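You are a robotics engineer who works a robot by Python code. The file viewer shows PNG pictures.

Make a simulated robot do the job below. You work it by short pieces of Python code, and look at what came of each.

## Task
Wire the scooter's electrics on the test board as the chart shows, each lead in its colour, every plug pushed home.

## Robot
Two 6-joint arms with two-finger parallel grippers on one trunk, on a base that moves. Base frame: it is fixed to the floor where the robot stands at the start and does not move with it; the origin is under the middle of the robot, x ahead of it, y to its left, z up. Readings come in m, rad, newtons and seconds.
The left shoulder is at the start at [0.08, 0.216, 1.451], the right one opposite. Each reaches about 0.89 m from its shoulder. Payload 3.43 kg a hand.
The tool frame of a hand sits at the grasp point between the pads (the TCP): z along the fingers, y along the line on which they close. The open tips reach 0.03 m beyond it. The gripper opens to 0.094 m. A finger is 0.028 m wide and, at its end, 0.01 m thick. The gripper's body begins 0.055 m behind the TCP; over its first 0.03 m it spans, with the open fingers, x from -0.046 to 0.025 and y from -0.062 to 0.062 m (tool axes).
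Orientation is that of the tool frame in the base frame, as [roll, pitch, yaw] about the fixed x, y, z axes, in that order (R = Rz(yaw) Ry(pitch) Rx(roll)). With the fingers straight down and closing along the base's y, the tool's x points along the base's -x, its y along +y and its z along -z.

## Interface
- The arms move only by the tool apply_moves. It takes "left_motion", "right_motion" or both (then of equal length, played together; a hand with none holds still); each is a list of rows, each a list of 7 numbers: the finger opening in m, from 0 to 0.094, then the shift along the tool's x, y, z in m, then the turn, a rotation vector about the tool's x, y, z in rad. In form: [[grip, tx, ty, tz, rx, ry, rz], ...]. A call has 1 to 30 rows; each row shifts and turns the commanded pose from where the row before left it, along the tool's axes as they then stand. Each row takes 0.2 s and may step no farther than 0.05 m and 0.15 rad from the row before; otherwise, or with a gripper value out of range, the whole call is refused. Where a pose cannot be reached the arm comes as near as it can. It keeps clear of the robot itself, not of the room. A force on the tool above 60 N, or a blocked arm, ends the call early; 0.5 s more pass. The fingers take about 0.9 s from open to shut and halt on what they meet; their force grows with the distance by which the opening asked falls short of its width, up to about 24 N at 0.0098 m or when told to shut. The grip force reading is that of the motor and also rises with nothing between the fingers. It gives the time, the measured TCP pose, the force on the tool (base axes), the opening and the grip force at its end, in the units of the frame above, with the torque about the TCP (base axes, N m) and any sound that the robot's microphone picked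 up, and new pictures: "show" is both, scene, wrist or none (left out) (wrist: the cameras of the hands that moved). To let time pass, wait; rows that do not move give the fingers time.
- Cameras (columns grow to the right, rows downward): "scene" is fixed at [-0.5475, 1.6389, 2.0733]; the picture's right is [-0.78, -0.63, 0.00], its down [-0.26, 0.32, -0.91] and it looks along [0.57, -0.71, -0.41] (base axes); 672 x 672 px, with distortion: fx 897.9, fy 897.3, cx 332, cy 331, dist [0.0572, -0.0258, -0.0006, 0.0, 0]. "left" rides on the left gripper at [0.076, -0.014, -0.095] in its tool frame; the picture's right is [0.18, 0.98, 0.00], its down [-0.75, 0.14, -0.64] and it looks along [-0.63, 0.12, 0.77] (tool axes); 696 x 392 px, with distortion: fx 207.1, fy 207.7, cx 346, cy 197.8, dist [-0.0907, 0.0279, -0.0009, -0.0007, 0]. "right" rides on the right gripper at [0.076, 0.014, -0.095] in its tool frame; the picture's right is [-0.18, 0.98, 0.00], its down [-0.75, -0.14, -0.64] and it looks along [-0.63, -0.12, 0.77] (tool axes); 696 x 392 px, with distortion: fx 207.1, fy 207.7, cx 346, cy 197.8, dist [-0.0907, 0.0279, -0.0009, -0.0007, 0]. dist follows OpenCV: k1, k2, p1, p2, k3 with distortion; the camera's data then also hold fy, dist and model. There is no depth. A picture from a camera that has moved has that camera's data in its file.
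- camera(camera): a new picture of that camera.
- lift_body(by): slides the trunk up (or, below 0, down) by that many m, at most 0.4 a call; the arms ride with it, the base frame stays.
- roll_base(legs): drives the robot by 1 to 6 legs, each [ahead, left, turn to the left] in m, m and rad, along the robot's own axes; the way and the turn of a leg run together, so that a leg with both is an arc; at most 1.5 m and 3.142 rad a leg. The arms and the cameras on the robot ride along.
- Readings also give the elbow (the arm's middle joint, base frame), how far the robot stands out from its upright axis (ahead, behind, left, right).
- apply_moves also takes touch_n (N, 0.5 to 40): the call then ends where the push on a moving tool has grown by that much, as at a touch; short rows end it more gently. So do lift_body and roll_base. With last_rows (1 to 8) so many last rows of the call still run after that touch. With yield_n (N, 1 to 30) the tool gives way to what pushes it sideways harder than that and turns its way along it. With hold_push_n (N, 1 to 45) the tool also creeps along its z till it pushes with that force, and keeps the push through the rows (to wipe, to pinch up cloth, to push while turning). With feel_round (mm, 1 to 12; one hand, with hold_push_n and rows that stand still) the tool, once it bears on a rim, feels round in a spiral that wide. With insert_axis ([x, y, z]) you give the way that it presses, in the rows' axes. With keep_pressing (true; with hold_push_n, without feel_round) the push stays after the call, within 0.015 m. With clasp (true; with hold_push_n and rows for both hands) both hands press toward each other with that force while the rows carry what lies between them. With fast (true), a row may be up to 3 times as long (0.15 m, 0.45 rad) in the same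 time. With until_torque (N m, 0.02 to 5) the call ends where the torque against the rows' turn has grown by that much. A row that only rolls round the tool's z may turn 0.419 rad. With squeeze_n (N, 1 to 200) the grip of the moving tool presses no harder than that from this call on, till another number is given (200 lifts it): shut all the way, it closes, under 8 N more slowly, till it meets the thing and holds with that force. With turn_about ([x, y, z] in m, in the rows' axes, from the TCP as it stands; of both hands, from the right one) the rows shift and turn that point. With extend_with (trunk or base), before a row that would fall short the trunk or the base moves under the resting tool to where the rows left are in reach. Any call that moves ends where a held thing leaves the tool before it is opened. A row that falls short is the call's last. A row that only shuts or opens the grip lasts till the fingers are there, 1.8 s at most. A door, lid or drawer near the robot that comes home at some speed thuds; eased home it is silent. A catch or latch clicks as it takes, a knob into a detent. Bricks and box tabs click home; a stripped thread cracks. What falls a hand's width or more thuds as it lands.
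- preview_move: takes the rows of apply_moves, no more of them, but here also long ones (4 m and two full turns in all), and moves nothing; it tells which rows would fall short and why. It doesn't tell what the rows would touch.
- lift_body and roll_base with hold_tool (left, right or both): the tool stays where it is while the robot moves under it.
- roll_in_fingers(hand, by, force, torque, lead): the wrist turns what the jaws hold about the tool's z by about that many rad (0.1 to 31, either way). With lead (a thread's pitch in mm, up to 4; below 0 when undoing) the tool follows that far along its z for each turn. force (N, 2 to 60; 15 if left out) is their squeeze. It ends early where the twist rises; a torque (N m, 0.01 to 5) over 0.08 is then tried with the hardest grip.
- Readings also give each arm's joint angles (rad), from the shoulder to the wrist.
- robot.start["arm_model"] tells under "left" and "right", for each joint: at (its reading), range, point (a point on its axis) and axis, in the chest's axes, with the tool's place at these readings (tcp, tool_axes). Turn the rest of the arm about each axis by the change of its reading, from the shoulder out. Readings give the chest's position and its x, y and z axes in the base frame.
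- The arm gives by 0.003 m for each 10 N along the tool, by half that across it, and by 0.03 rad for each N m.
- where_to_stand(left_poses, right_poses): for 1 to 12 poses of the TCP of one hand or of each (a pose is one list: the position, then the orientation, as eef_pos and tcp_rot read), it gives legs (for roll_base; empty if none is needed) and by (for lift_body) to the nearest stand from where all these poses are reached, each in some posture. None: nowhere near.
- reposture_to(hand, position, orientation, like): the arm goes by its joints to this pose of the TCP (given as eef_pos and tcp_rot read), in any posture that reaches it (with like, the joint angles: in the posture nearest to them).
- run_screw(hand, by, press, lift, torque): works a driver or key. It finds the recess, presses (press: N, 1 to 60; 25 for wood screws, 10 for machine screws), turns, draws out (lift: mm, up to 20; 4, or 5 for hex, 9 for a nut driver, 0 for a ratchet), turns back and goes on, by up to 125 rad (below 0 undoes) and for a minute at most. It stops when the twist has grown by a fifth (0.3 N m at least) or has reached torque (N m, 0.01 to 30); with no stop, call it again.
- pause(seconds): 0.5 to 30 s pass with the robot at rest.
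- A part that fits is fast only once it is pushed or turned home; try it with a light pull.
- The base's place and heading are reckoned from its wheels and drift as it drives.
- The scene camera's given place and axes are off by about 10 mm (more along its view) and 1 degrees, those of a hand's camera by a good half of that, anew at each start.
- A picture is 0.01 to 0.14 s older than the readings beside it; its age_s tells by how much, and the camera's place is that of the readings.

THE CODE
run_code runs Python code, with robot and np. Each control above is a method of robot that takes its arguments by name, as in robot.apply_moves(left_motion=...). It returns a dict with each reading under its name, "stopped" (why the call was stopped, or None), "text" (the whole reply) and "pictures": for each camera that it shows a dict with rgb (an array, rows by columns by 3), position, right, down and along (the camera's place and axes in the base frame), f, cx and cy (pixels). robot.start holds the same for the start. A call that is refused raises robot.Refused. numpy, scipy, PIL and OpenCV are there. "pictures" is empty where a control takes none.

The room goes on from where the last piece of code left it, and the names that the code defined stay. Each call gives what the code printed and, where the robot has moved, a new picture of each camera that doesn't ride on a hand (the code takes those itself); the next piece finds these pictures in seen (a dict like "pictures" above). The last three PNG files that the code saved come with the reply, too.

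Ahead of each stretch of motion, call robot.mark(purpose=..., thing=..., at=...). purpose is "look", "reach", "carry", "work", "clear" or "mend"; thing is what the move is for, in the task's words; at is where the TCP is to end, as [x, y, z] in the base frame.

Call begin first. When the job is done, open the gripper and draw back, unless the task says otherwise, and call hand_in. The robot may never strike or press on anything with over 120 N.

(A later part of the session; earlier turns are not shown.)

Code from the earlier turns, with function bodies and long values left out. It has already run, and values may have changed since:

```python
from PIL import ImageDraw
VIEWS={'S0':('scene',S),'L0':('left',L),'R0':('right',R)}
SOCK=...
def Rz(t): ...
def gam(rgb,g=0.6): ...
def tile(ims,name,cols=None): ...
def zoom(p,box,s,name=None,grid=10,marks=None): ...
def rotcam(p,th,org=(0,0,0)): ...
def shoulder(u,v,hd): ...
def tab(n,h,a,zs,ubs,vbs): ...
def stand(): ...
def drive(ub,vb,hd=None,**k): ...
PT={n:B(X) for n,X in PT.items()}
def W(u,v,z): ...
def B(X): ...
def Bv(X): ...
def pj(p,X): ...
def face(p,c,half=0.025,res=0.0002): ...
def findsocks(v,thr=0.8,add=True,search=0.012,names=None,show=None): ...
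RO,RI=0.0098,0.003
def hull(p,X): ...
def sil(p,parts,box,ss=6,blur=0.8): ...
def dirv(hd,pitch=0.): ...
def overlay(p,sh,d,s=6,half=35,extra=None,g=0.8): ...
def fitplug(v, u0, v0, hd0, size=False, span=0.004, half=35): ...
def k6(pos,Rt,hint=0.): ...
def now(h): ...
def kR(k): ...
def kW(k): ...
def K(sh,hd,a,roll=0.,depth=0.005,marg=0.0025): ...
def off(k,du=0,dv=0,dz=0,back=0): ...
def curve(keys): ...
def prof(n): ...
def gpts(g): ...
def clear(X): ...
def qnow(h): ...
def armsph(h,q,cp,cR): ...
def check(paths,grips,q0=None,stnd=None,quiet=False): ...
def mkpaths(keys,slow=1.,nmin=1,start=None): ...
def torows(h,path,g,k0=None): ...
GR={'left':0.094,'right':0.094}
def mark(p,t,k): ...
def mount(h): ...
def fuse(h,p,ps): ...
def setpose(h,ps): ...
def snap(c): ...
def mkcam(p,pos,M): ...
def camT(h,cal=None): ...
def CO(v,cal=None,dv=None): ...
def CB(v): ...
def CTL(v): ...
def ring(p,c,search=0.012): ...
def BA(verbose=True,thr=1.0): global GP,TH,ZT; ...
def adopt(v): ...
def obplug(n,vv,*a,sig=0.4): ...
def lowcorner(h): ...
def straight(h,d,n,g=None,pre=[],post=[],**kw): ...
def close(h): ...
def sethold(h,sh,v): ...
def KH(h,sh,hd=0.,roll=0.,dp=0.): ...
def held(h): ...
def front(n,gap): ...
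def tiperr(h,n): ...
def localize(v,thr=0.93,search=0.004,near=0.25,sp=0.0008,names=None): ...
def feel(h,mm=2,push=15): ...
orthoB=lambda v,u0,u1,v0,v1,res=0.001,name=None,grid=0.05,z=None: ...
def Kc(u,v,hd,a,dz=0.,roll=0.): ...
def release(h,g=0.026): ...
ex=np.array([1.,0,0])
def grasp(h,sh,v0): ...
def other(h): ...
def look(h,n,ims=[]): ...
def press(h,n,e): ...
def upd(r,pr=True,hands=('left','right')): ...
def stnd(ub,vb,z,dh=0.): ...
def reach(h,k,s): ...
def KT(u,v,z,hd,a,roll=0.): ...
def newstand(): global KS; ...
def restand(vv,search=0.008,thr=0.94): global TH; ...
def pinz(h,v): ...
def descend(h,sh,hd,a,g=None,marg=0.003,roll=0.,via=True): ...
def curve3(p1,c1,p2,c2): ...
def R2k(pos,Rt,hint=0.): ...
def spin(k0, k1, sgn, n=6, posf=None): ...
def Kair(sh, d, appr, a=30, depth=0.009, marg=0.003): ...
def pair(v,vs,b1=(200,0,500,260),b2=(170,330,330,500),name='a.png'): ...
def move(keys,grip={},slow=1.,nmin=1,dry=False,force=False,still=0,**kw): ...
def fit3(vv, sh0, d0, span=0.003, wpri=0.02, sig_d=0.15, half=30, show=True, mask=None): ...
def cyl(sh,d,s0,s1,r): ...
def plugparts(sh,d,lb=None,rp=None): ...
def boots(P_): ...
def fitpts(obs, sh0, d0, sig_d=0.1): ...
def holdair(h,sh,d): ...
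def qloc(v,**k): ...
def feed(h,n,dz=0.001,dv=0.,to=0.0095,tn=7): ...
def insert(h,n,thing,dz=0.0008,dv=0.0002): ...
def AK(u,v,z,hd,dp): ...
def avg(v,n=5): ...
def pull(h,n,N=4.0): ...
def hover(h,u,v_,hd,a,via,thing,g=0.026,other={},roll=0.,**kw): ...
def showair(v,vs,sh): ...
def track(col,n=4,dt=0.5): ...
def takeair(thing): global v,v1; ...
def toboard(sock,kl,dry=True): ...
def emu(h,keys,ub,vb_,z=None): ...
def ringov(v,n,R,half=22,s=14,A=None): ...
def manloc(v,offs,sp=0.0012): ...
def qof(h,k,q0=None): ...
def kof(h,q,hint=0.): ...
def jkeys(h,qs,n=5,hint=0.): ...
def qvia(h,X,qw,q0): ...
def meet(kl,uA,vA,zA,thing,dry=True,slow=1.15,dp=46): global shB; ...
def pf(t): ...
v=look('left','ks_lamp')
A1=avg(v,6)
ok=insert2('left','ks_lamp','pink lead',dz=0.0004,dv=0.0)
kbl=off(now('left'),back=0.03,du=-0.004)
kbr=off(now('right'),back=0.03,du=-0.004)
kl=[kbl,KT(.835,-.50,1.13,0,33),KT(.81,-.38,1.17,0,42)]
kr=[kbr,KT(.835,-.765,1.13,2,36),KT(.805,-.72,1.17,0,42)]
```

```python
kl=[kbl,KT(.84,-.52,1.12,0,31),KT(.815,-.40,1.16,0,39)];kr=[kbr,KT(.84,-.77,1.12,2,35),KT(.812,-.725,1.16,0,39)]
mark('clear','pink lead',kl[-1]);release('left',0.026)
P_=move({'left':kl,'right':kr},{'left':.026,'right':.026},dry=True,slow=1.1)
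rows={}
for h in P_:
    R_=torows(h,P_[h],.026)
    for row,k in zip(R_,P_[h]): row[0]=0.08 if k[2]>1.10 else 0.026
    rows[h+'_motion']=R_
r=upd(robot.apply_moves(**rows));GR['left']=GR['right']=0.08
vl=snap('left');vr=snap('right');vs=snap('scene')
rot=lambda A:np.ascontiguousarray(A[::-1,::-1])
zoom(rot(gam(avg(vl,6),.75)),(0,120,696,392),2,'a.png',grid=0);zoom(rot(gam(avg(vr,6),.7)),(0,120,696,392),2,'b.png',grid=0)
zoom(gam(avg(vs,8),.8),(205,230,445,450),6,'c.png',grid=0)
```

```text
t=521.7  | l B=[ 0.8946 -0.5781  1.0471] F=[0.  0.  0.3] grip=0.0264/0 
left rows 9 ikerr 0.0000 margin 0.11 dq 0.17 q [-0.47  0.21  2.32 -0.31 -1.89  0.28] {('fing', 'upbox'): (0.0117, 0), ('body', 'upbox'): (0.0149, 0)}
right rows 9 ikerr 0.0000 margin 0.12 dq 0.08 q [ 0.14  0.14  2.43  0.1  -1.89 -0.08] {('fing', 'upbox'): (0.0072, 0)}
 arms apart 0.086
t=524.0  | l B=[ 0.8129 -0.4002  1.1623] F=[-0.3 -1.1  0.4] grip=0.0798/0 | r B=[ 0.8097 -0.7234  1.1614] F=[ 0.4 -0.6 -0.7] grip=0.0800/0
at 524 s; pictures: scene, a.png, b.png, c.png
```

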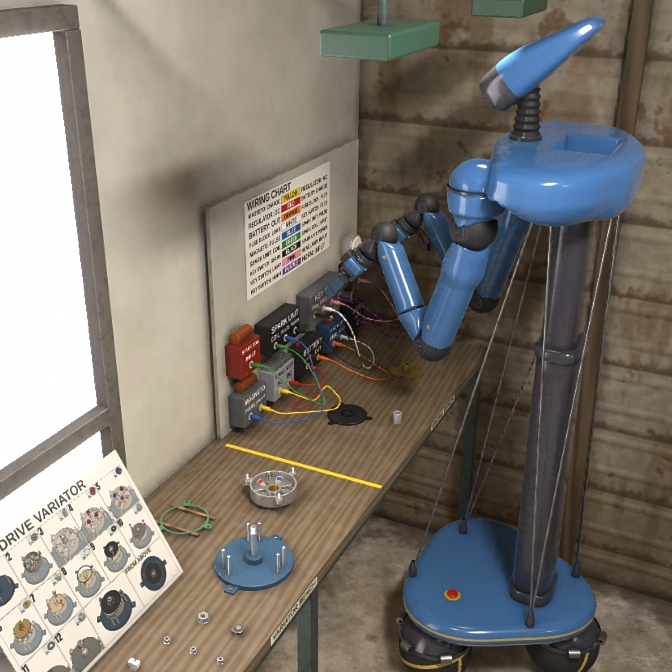

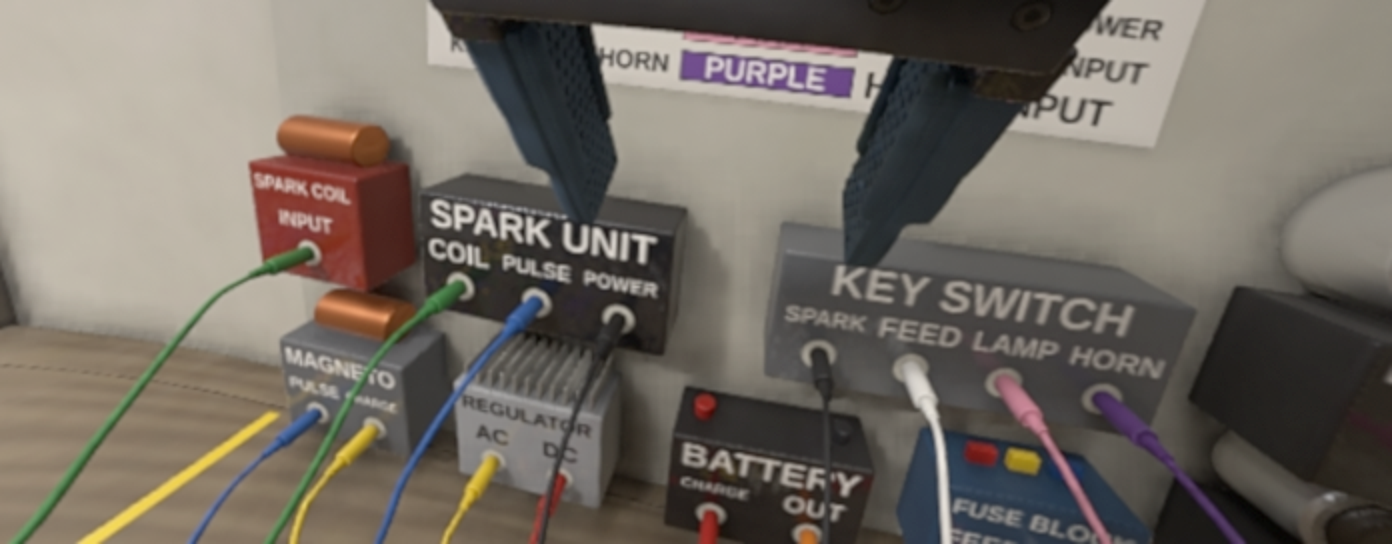

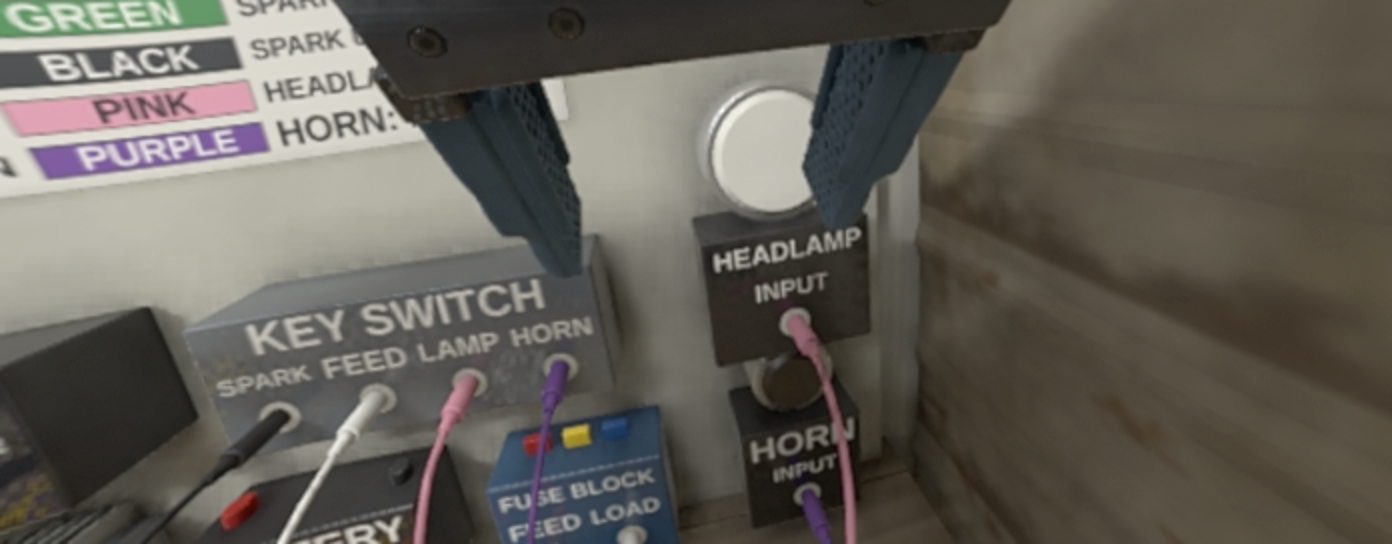

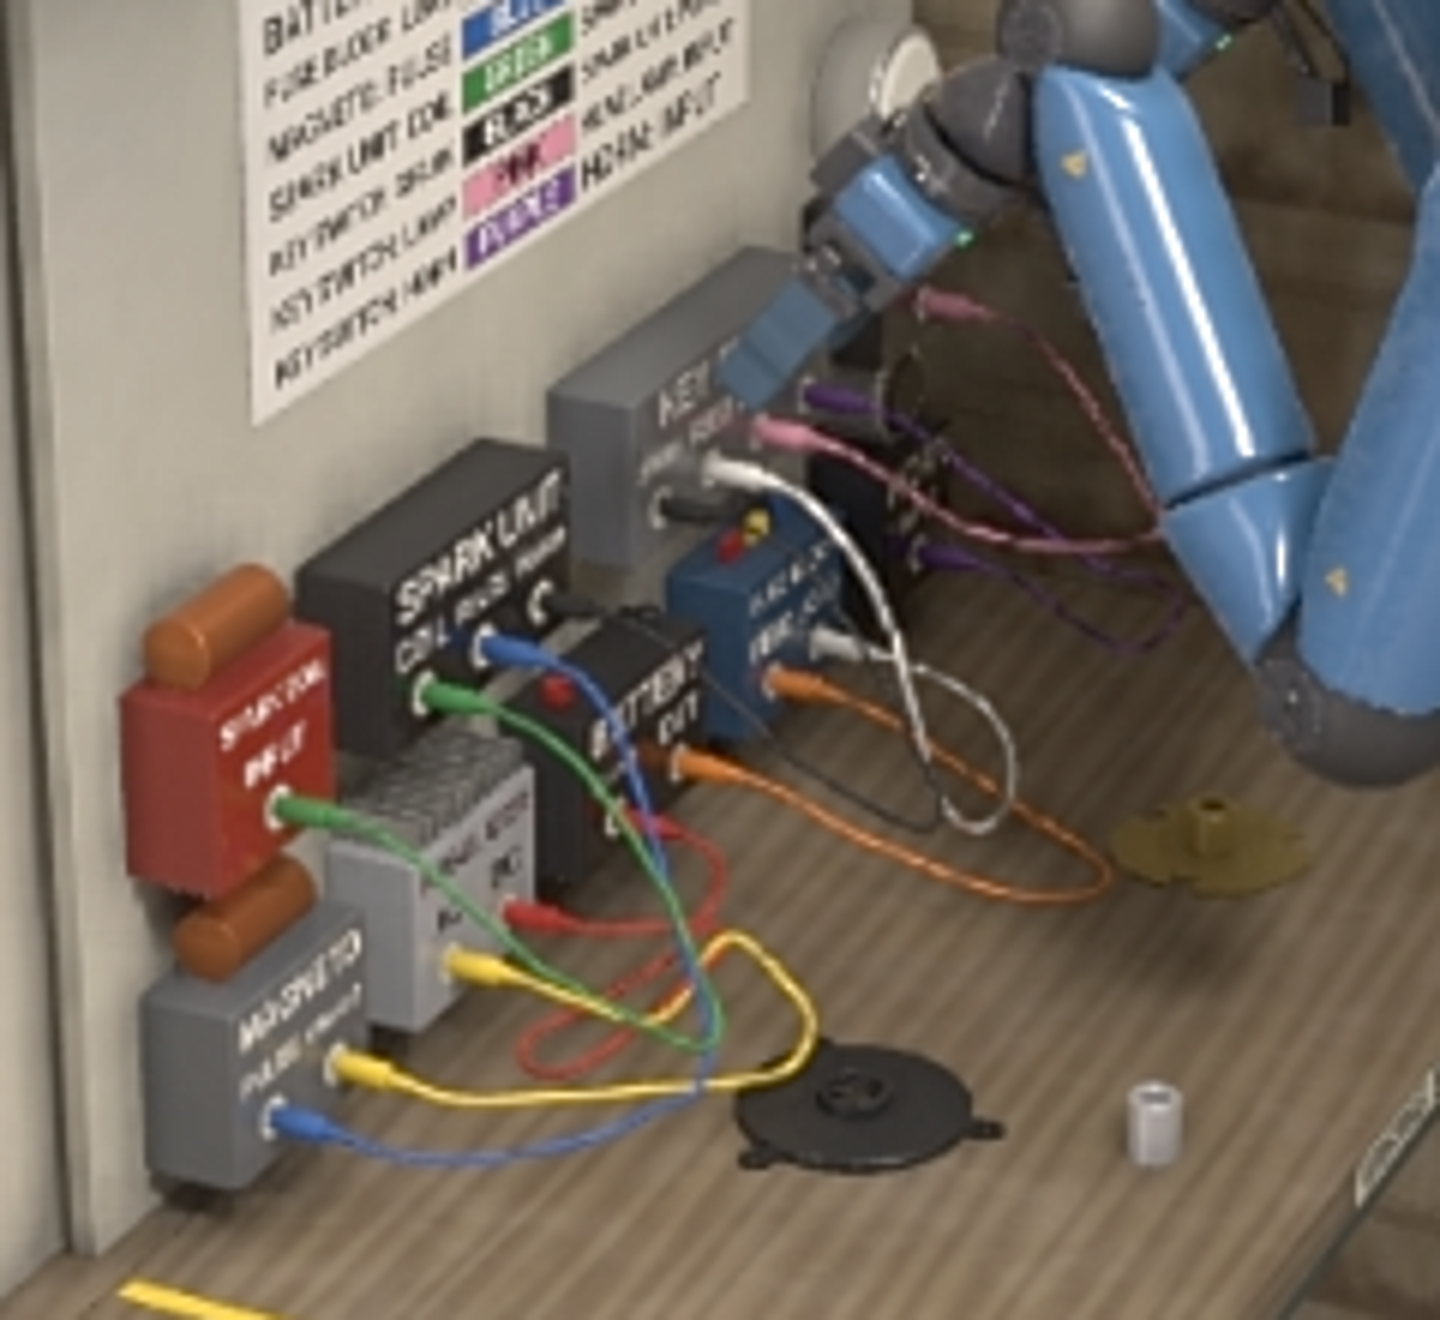

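```python
ims=[]
for n in SOCK:
    best=None
    for vv in(vl,vr):
        p=CB(vv);c=pj(p,PT[n]-ex*.012);dist=np.linalg.norm(PT[n]-p['position'])
        if 22<c[0]<674 and 18<c[1]<230 and(best is None or dist<best[0]): best=(dist,vv)
    vv=best[1] if best else vs
    im=overlay(CB(vv),PT[n],ex,half=20 if best else 10,s=7 if best else 14,g=.7);ImageDraw.Draw(im).text((4,268),n+' '+vv,fill=(255,255,0));ims.append(im)
tile(ims,'a.png',6)
S0=robot.start['pictures']['scene']['rgb']
tile([zoom(S0,(60,340,500,672),2,grid=0),zoom(VIEWS[vs][1]['rgb'],(60,340,500,672),2,grid=0)],'b.png')
```

```text
at 524 s; pictures: a.png, b.png
```

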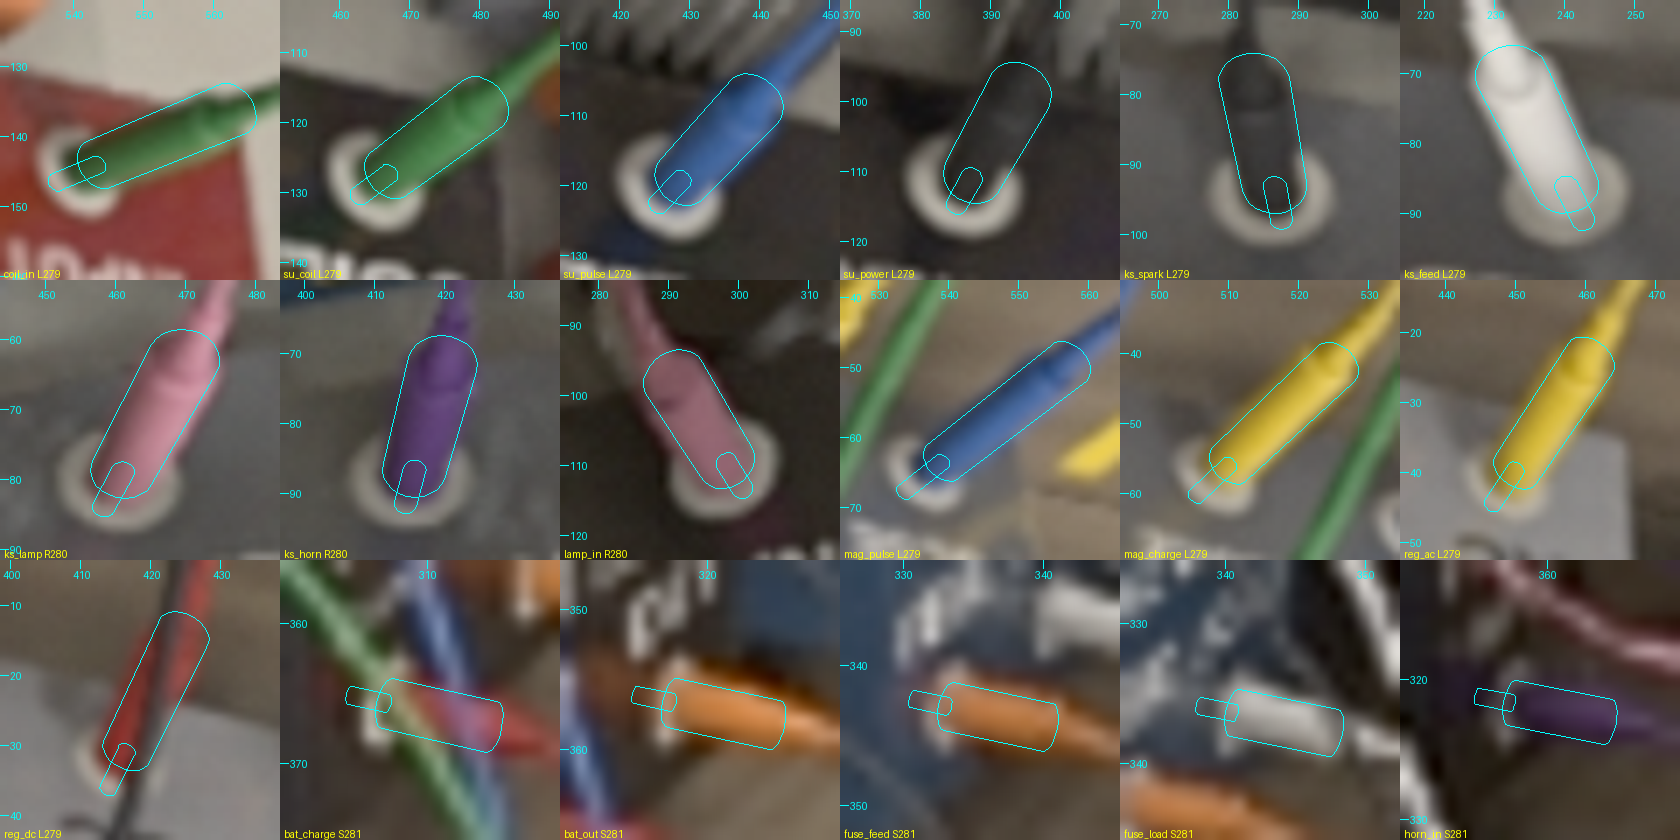

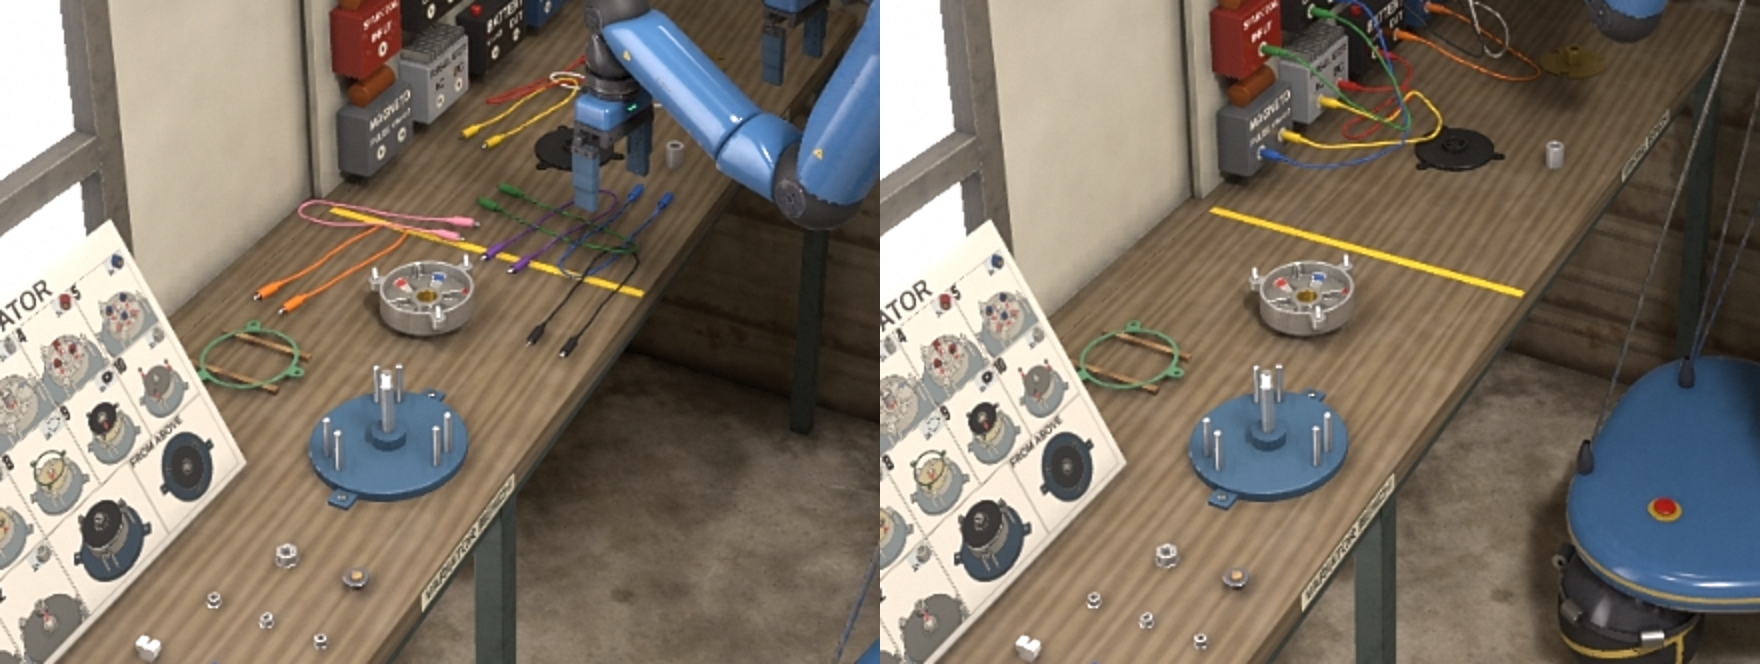

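Request:
hand_in()

```text
Handed in.
```

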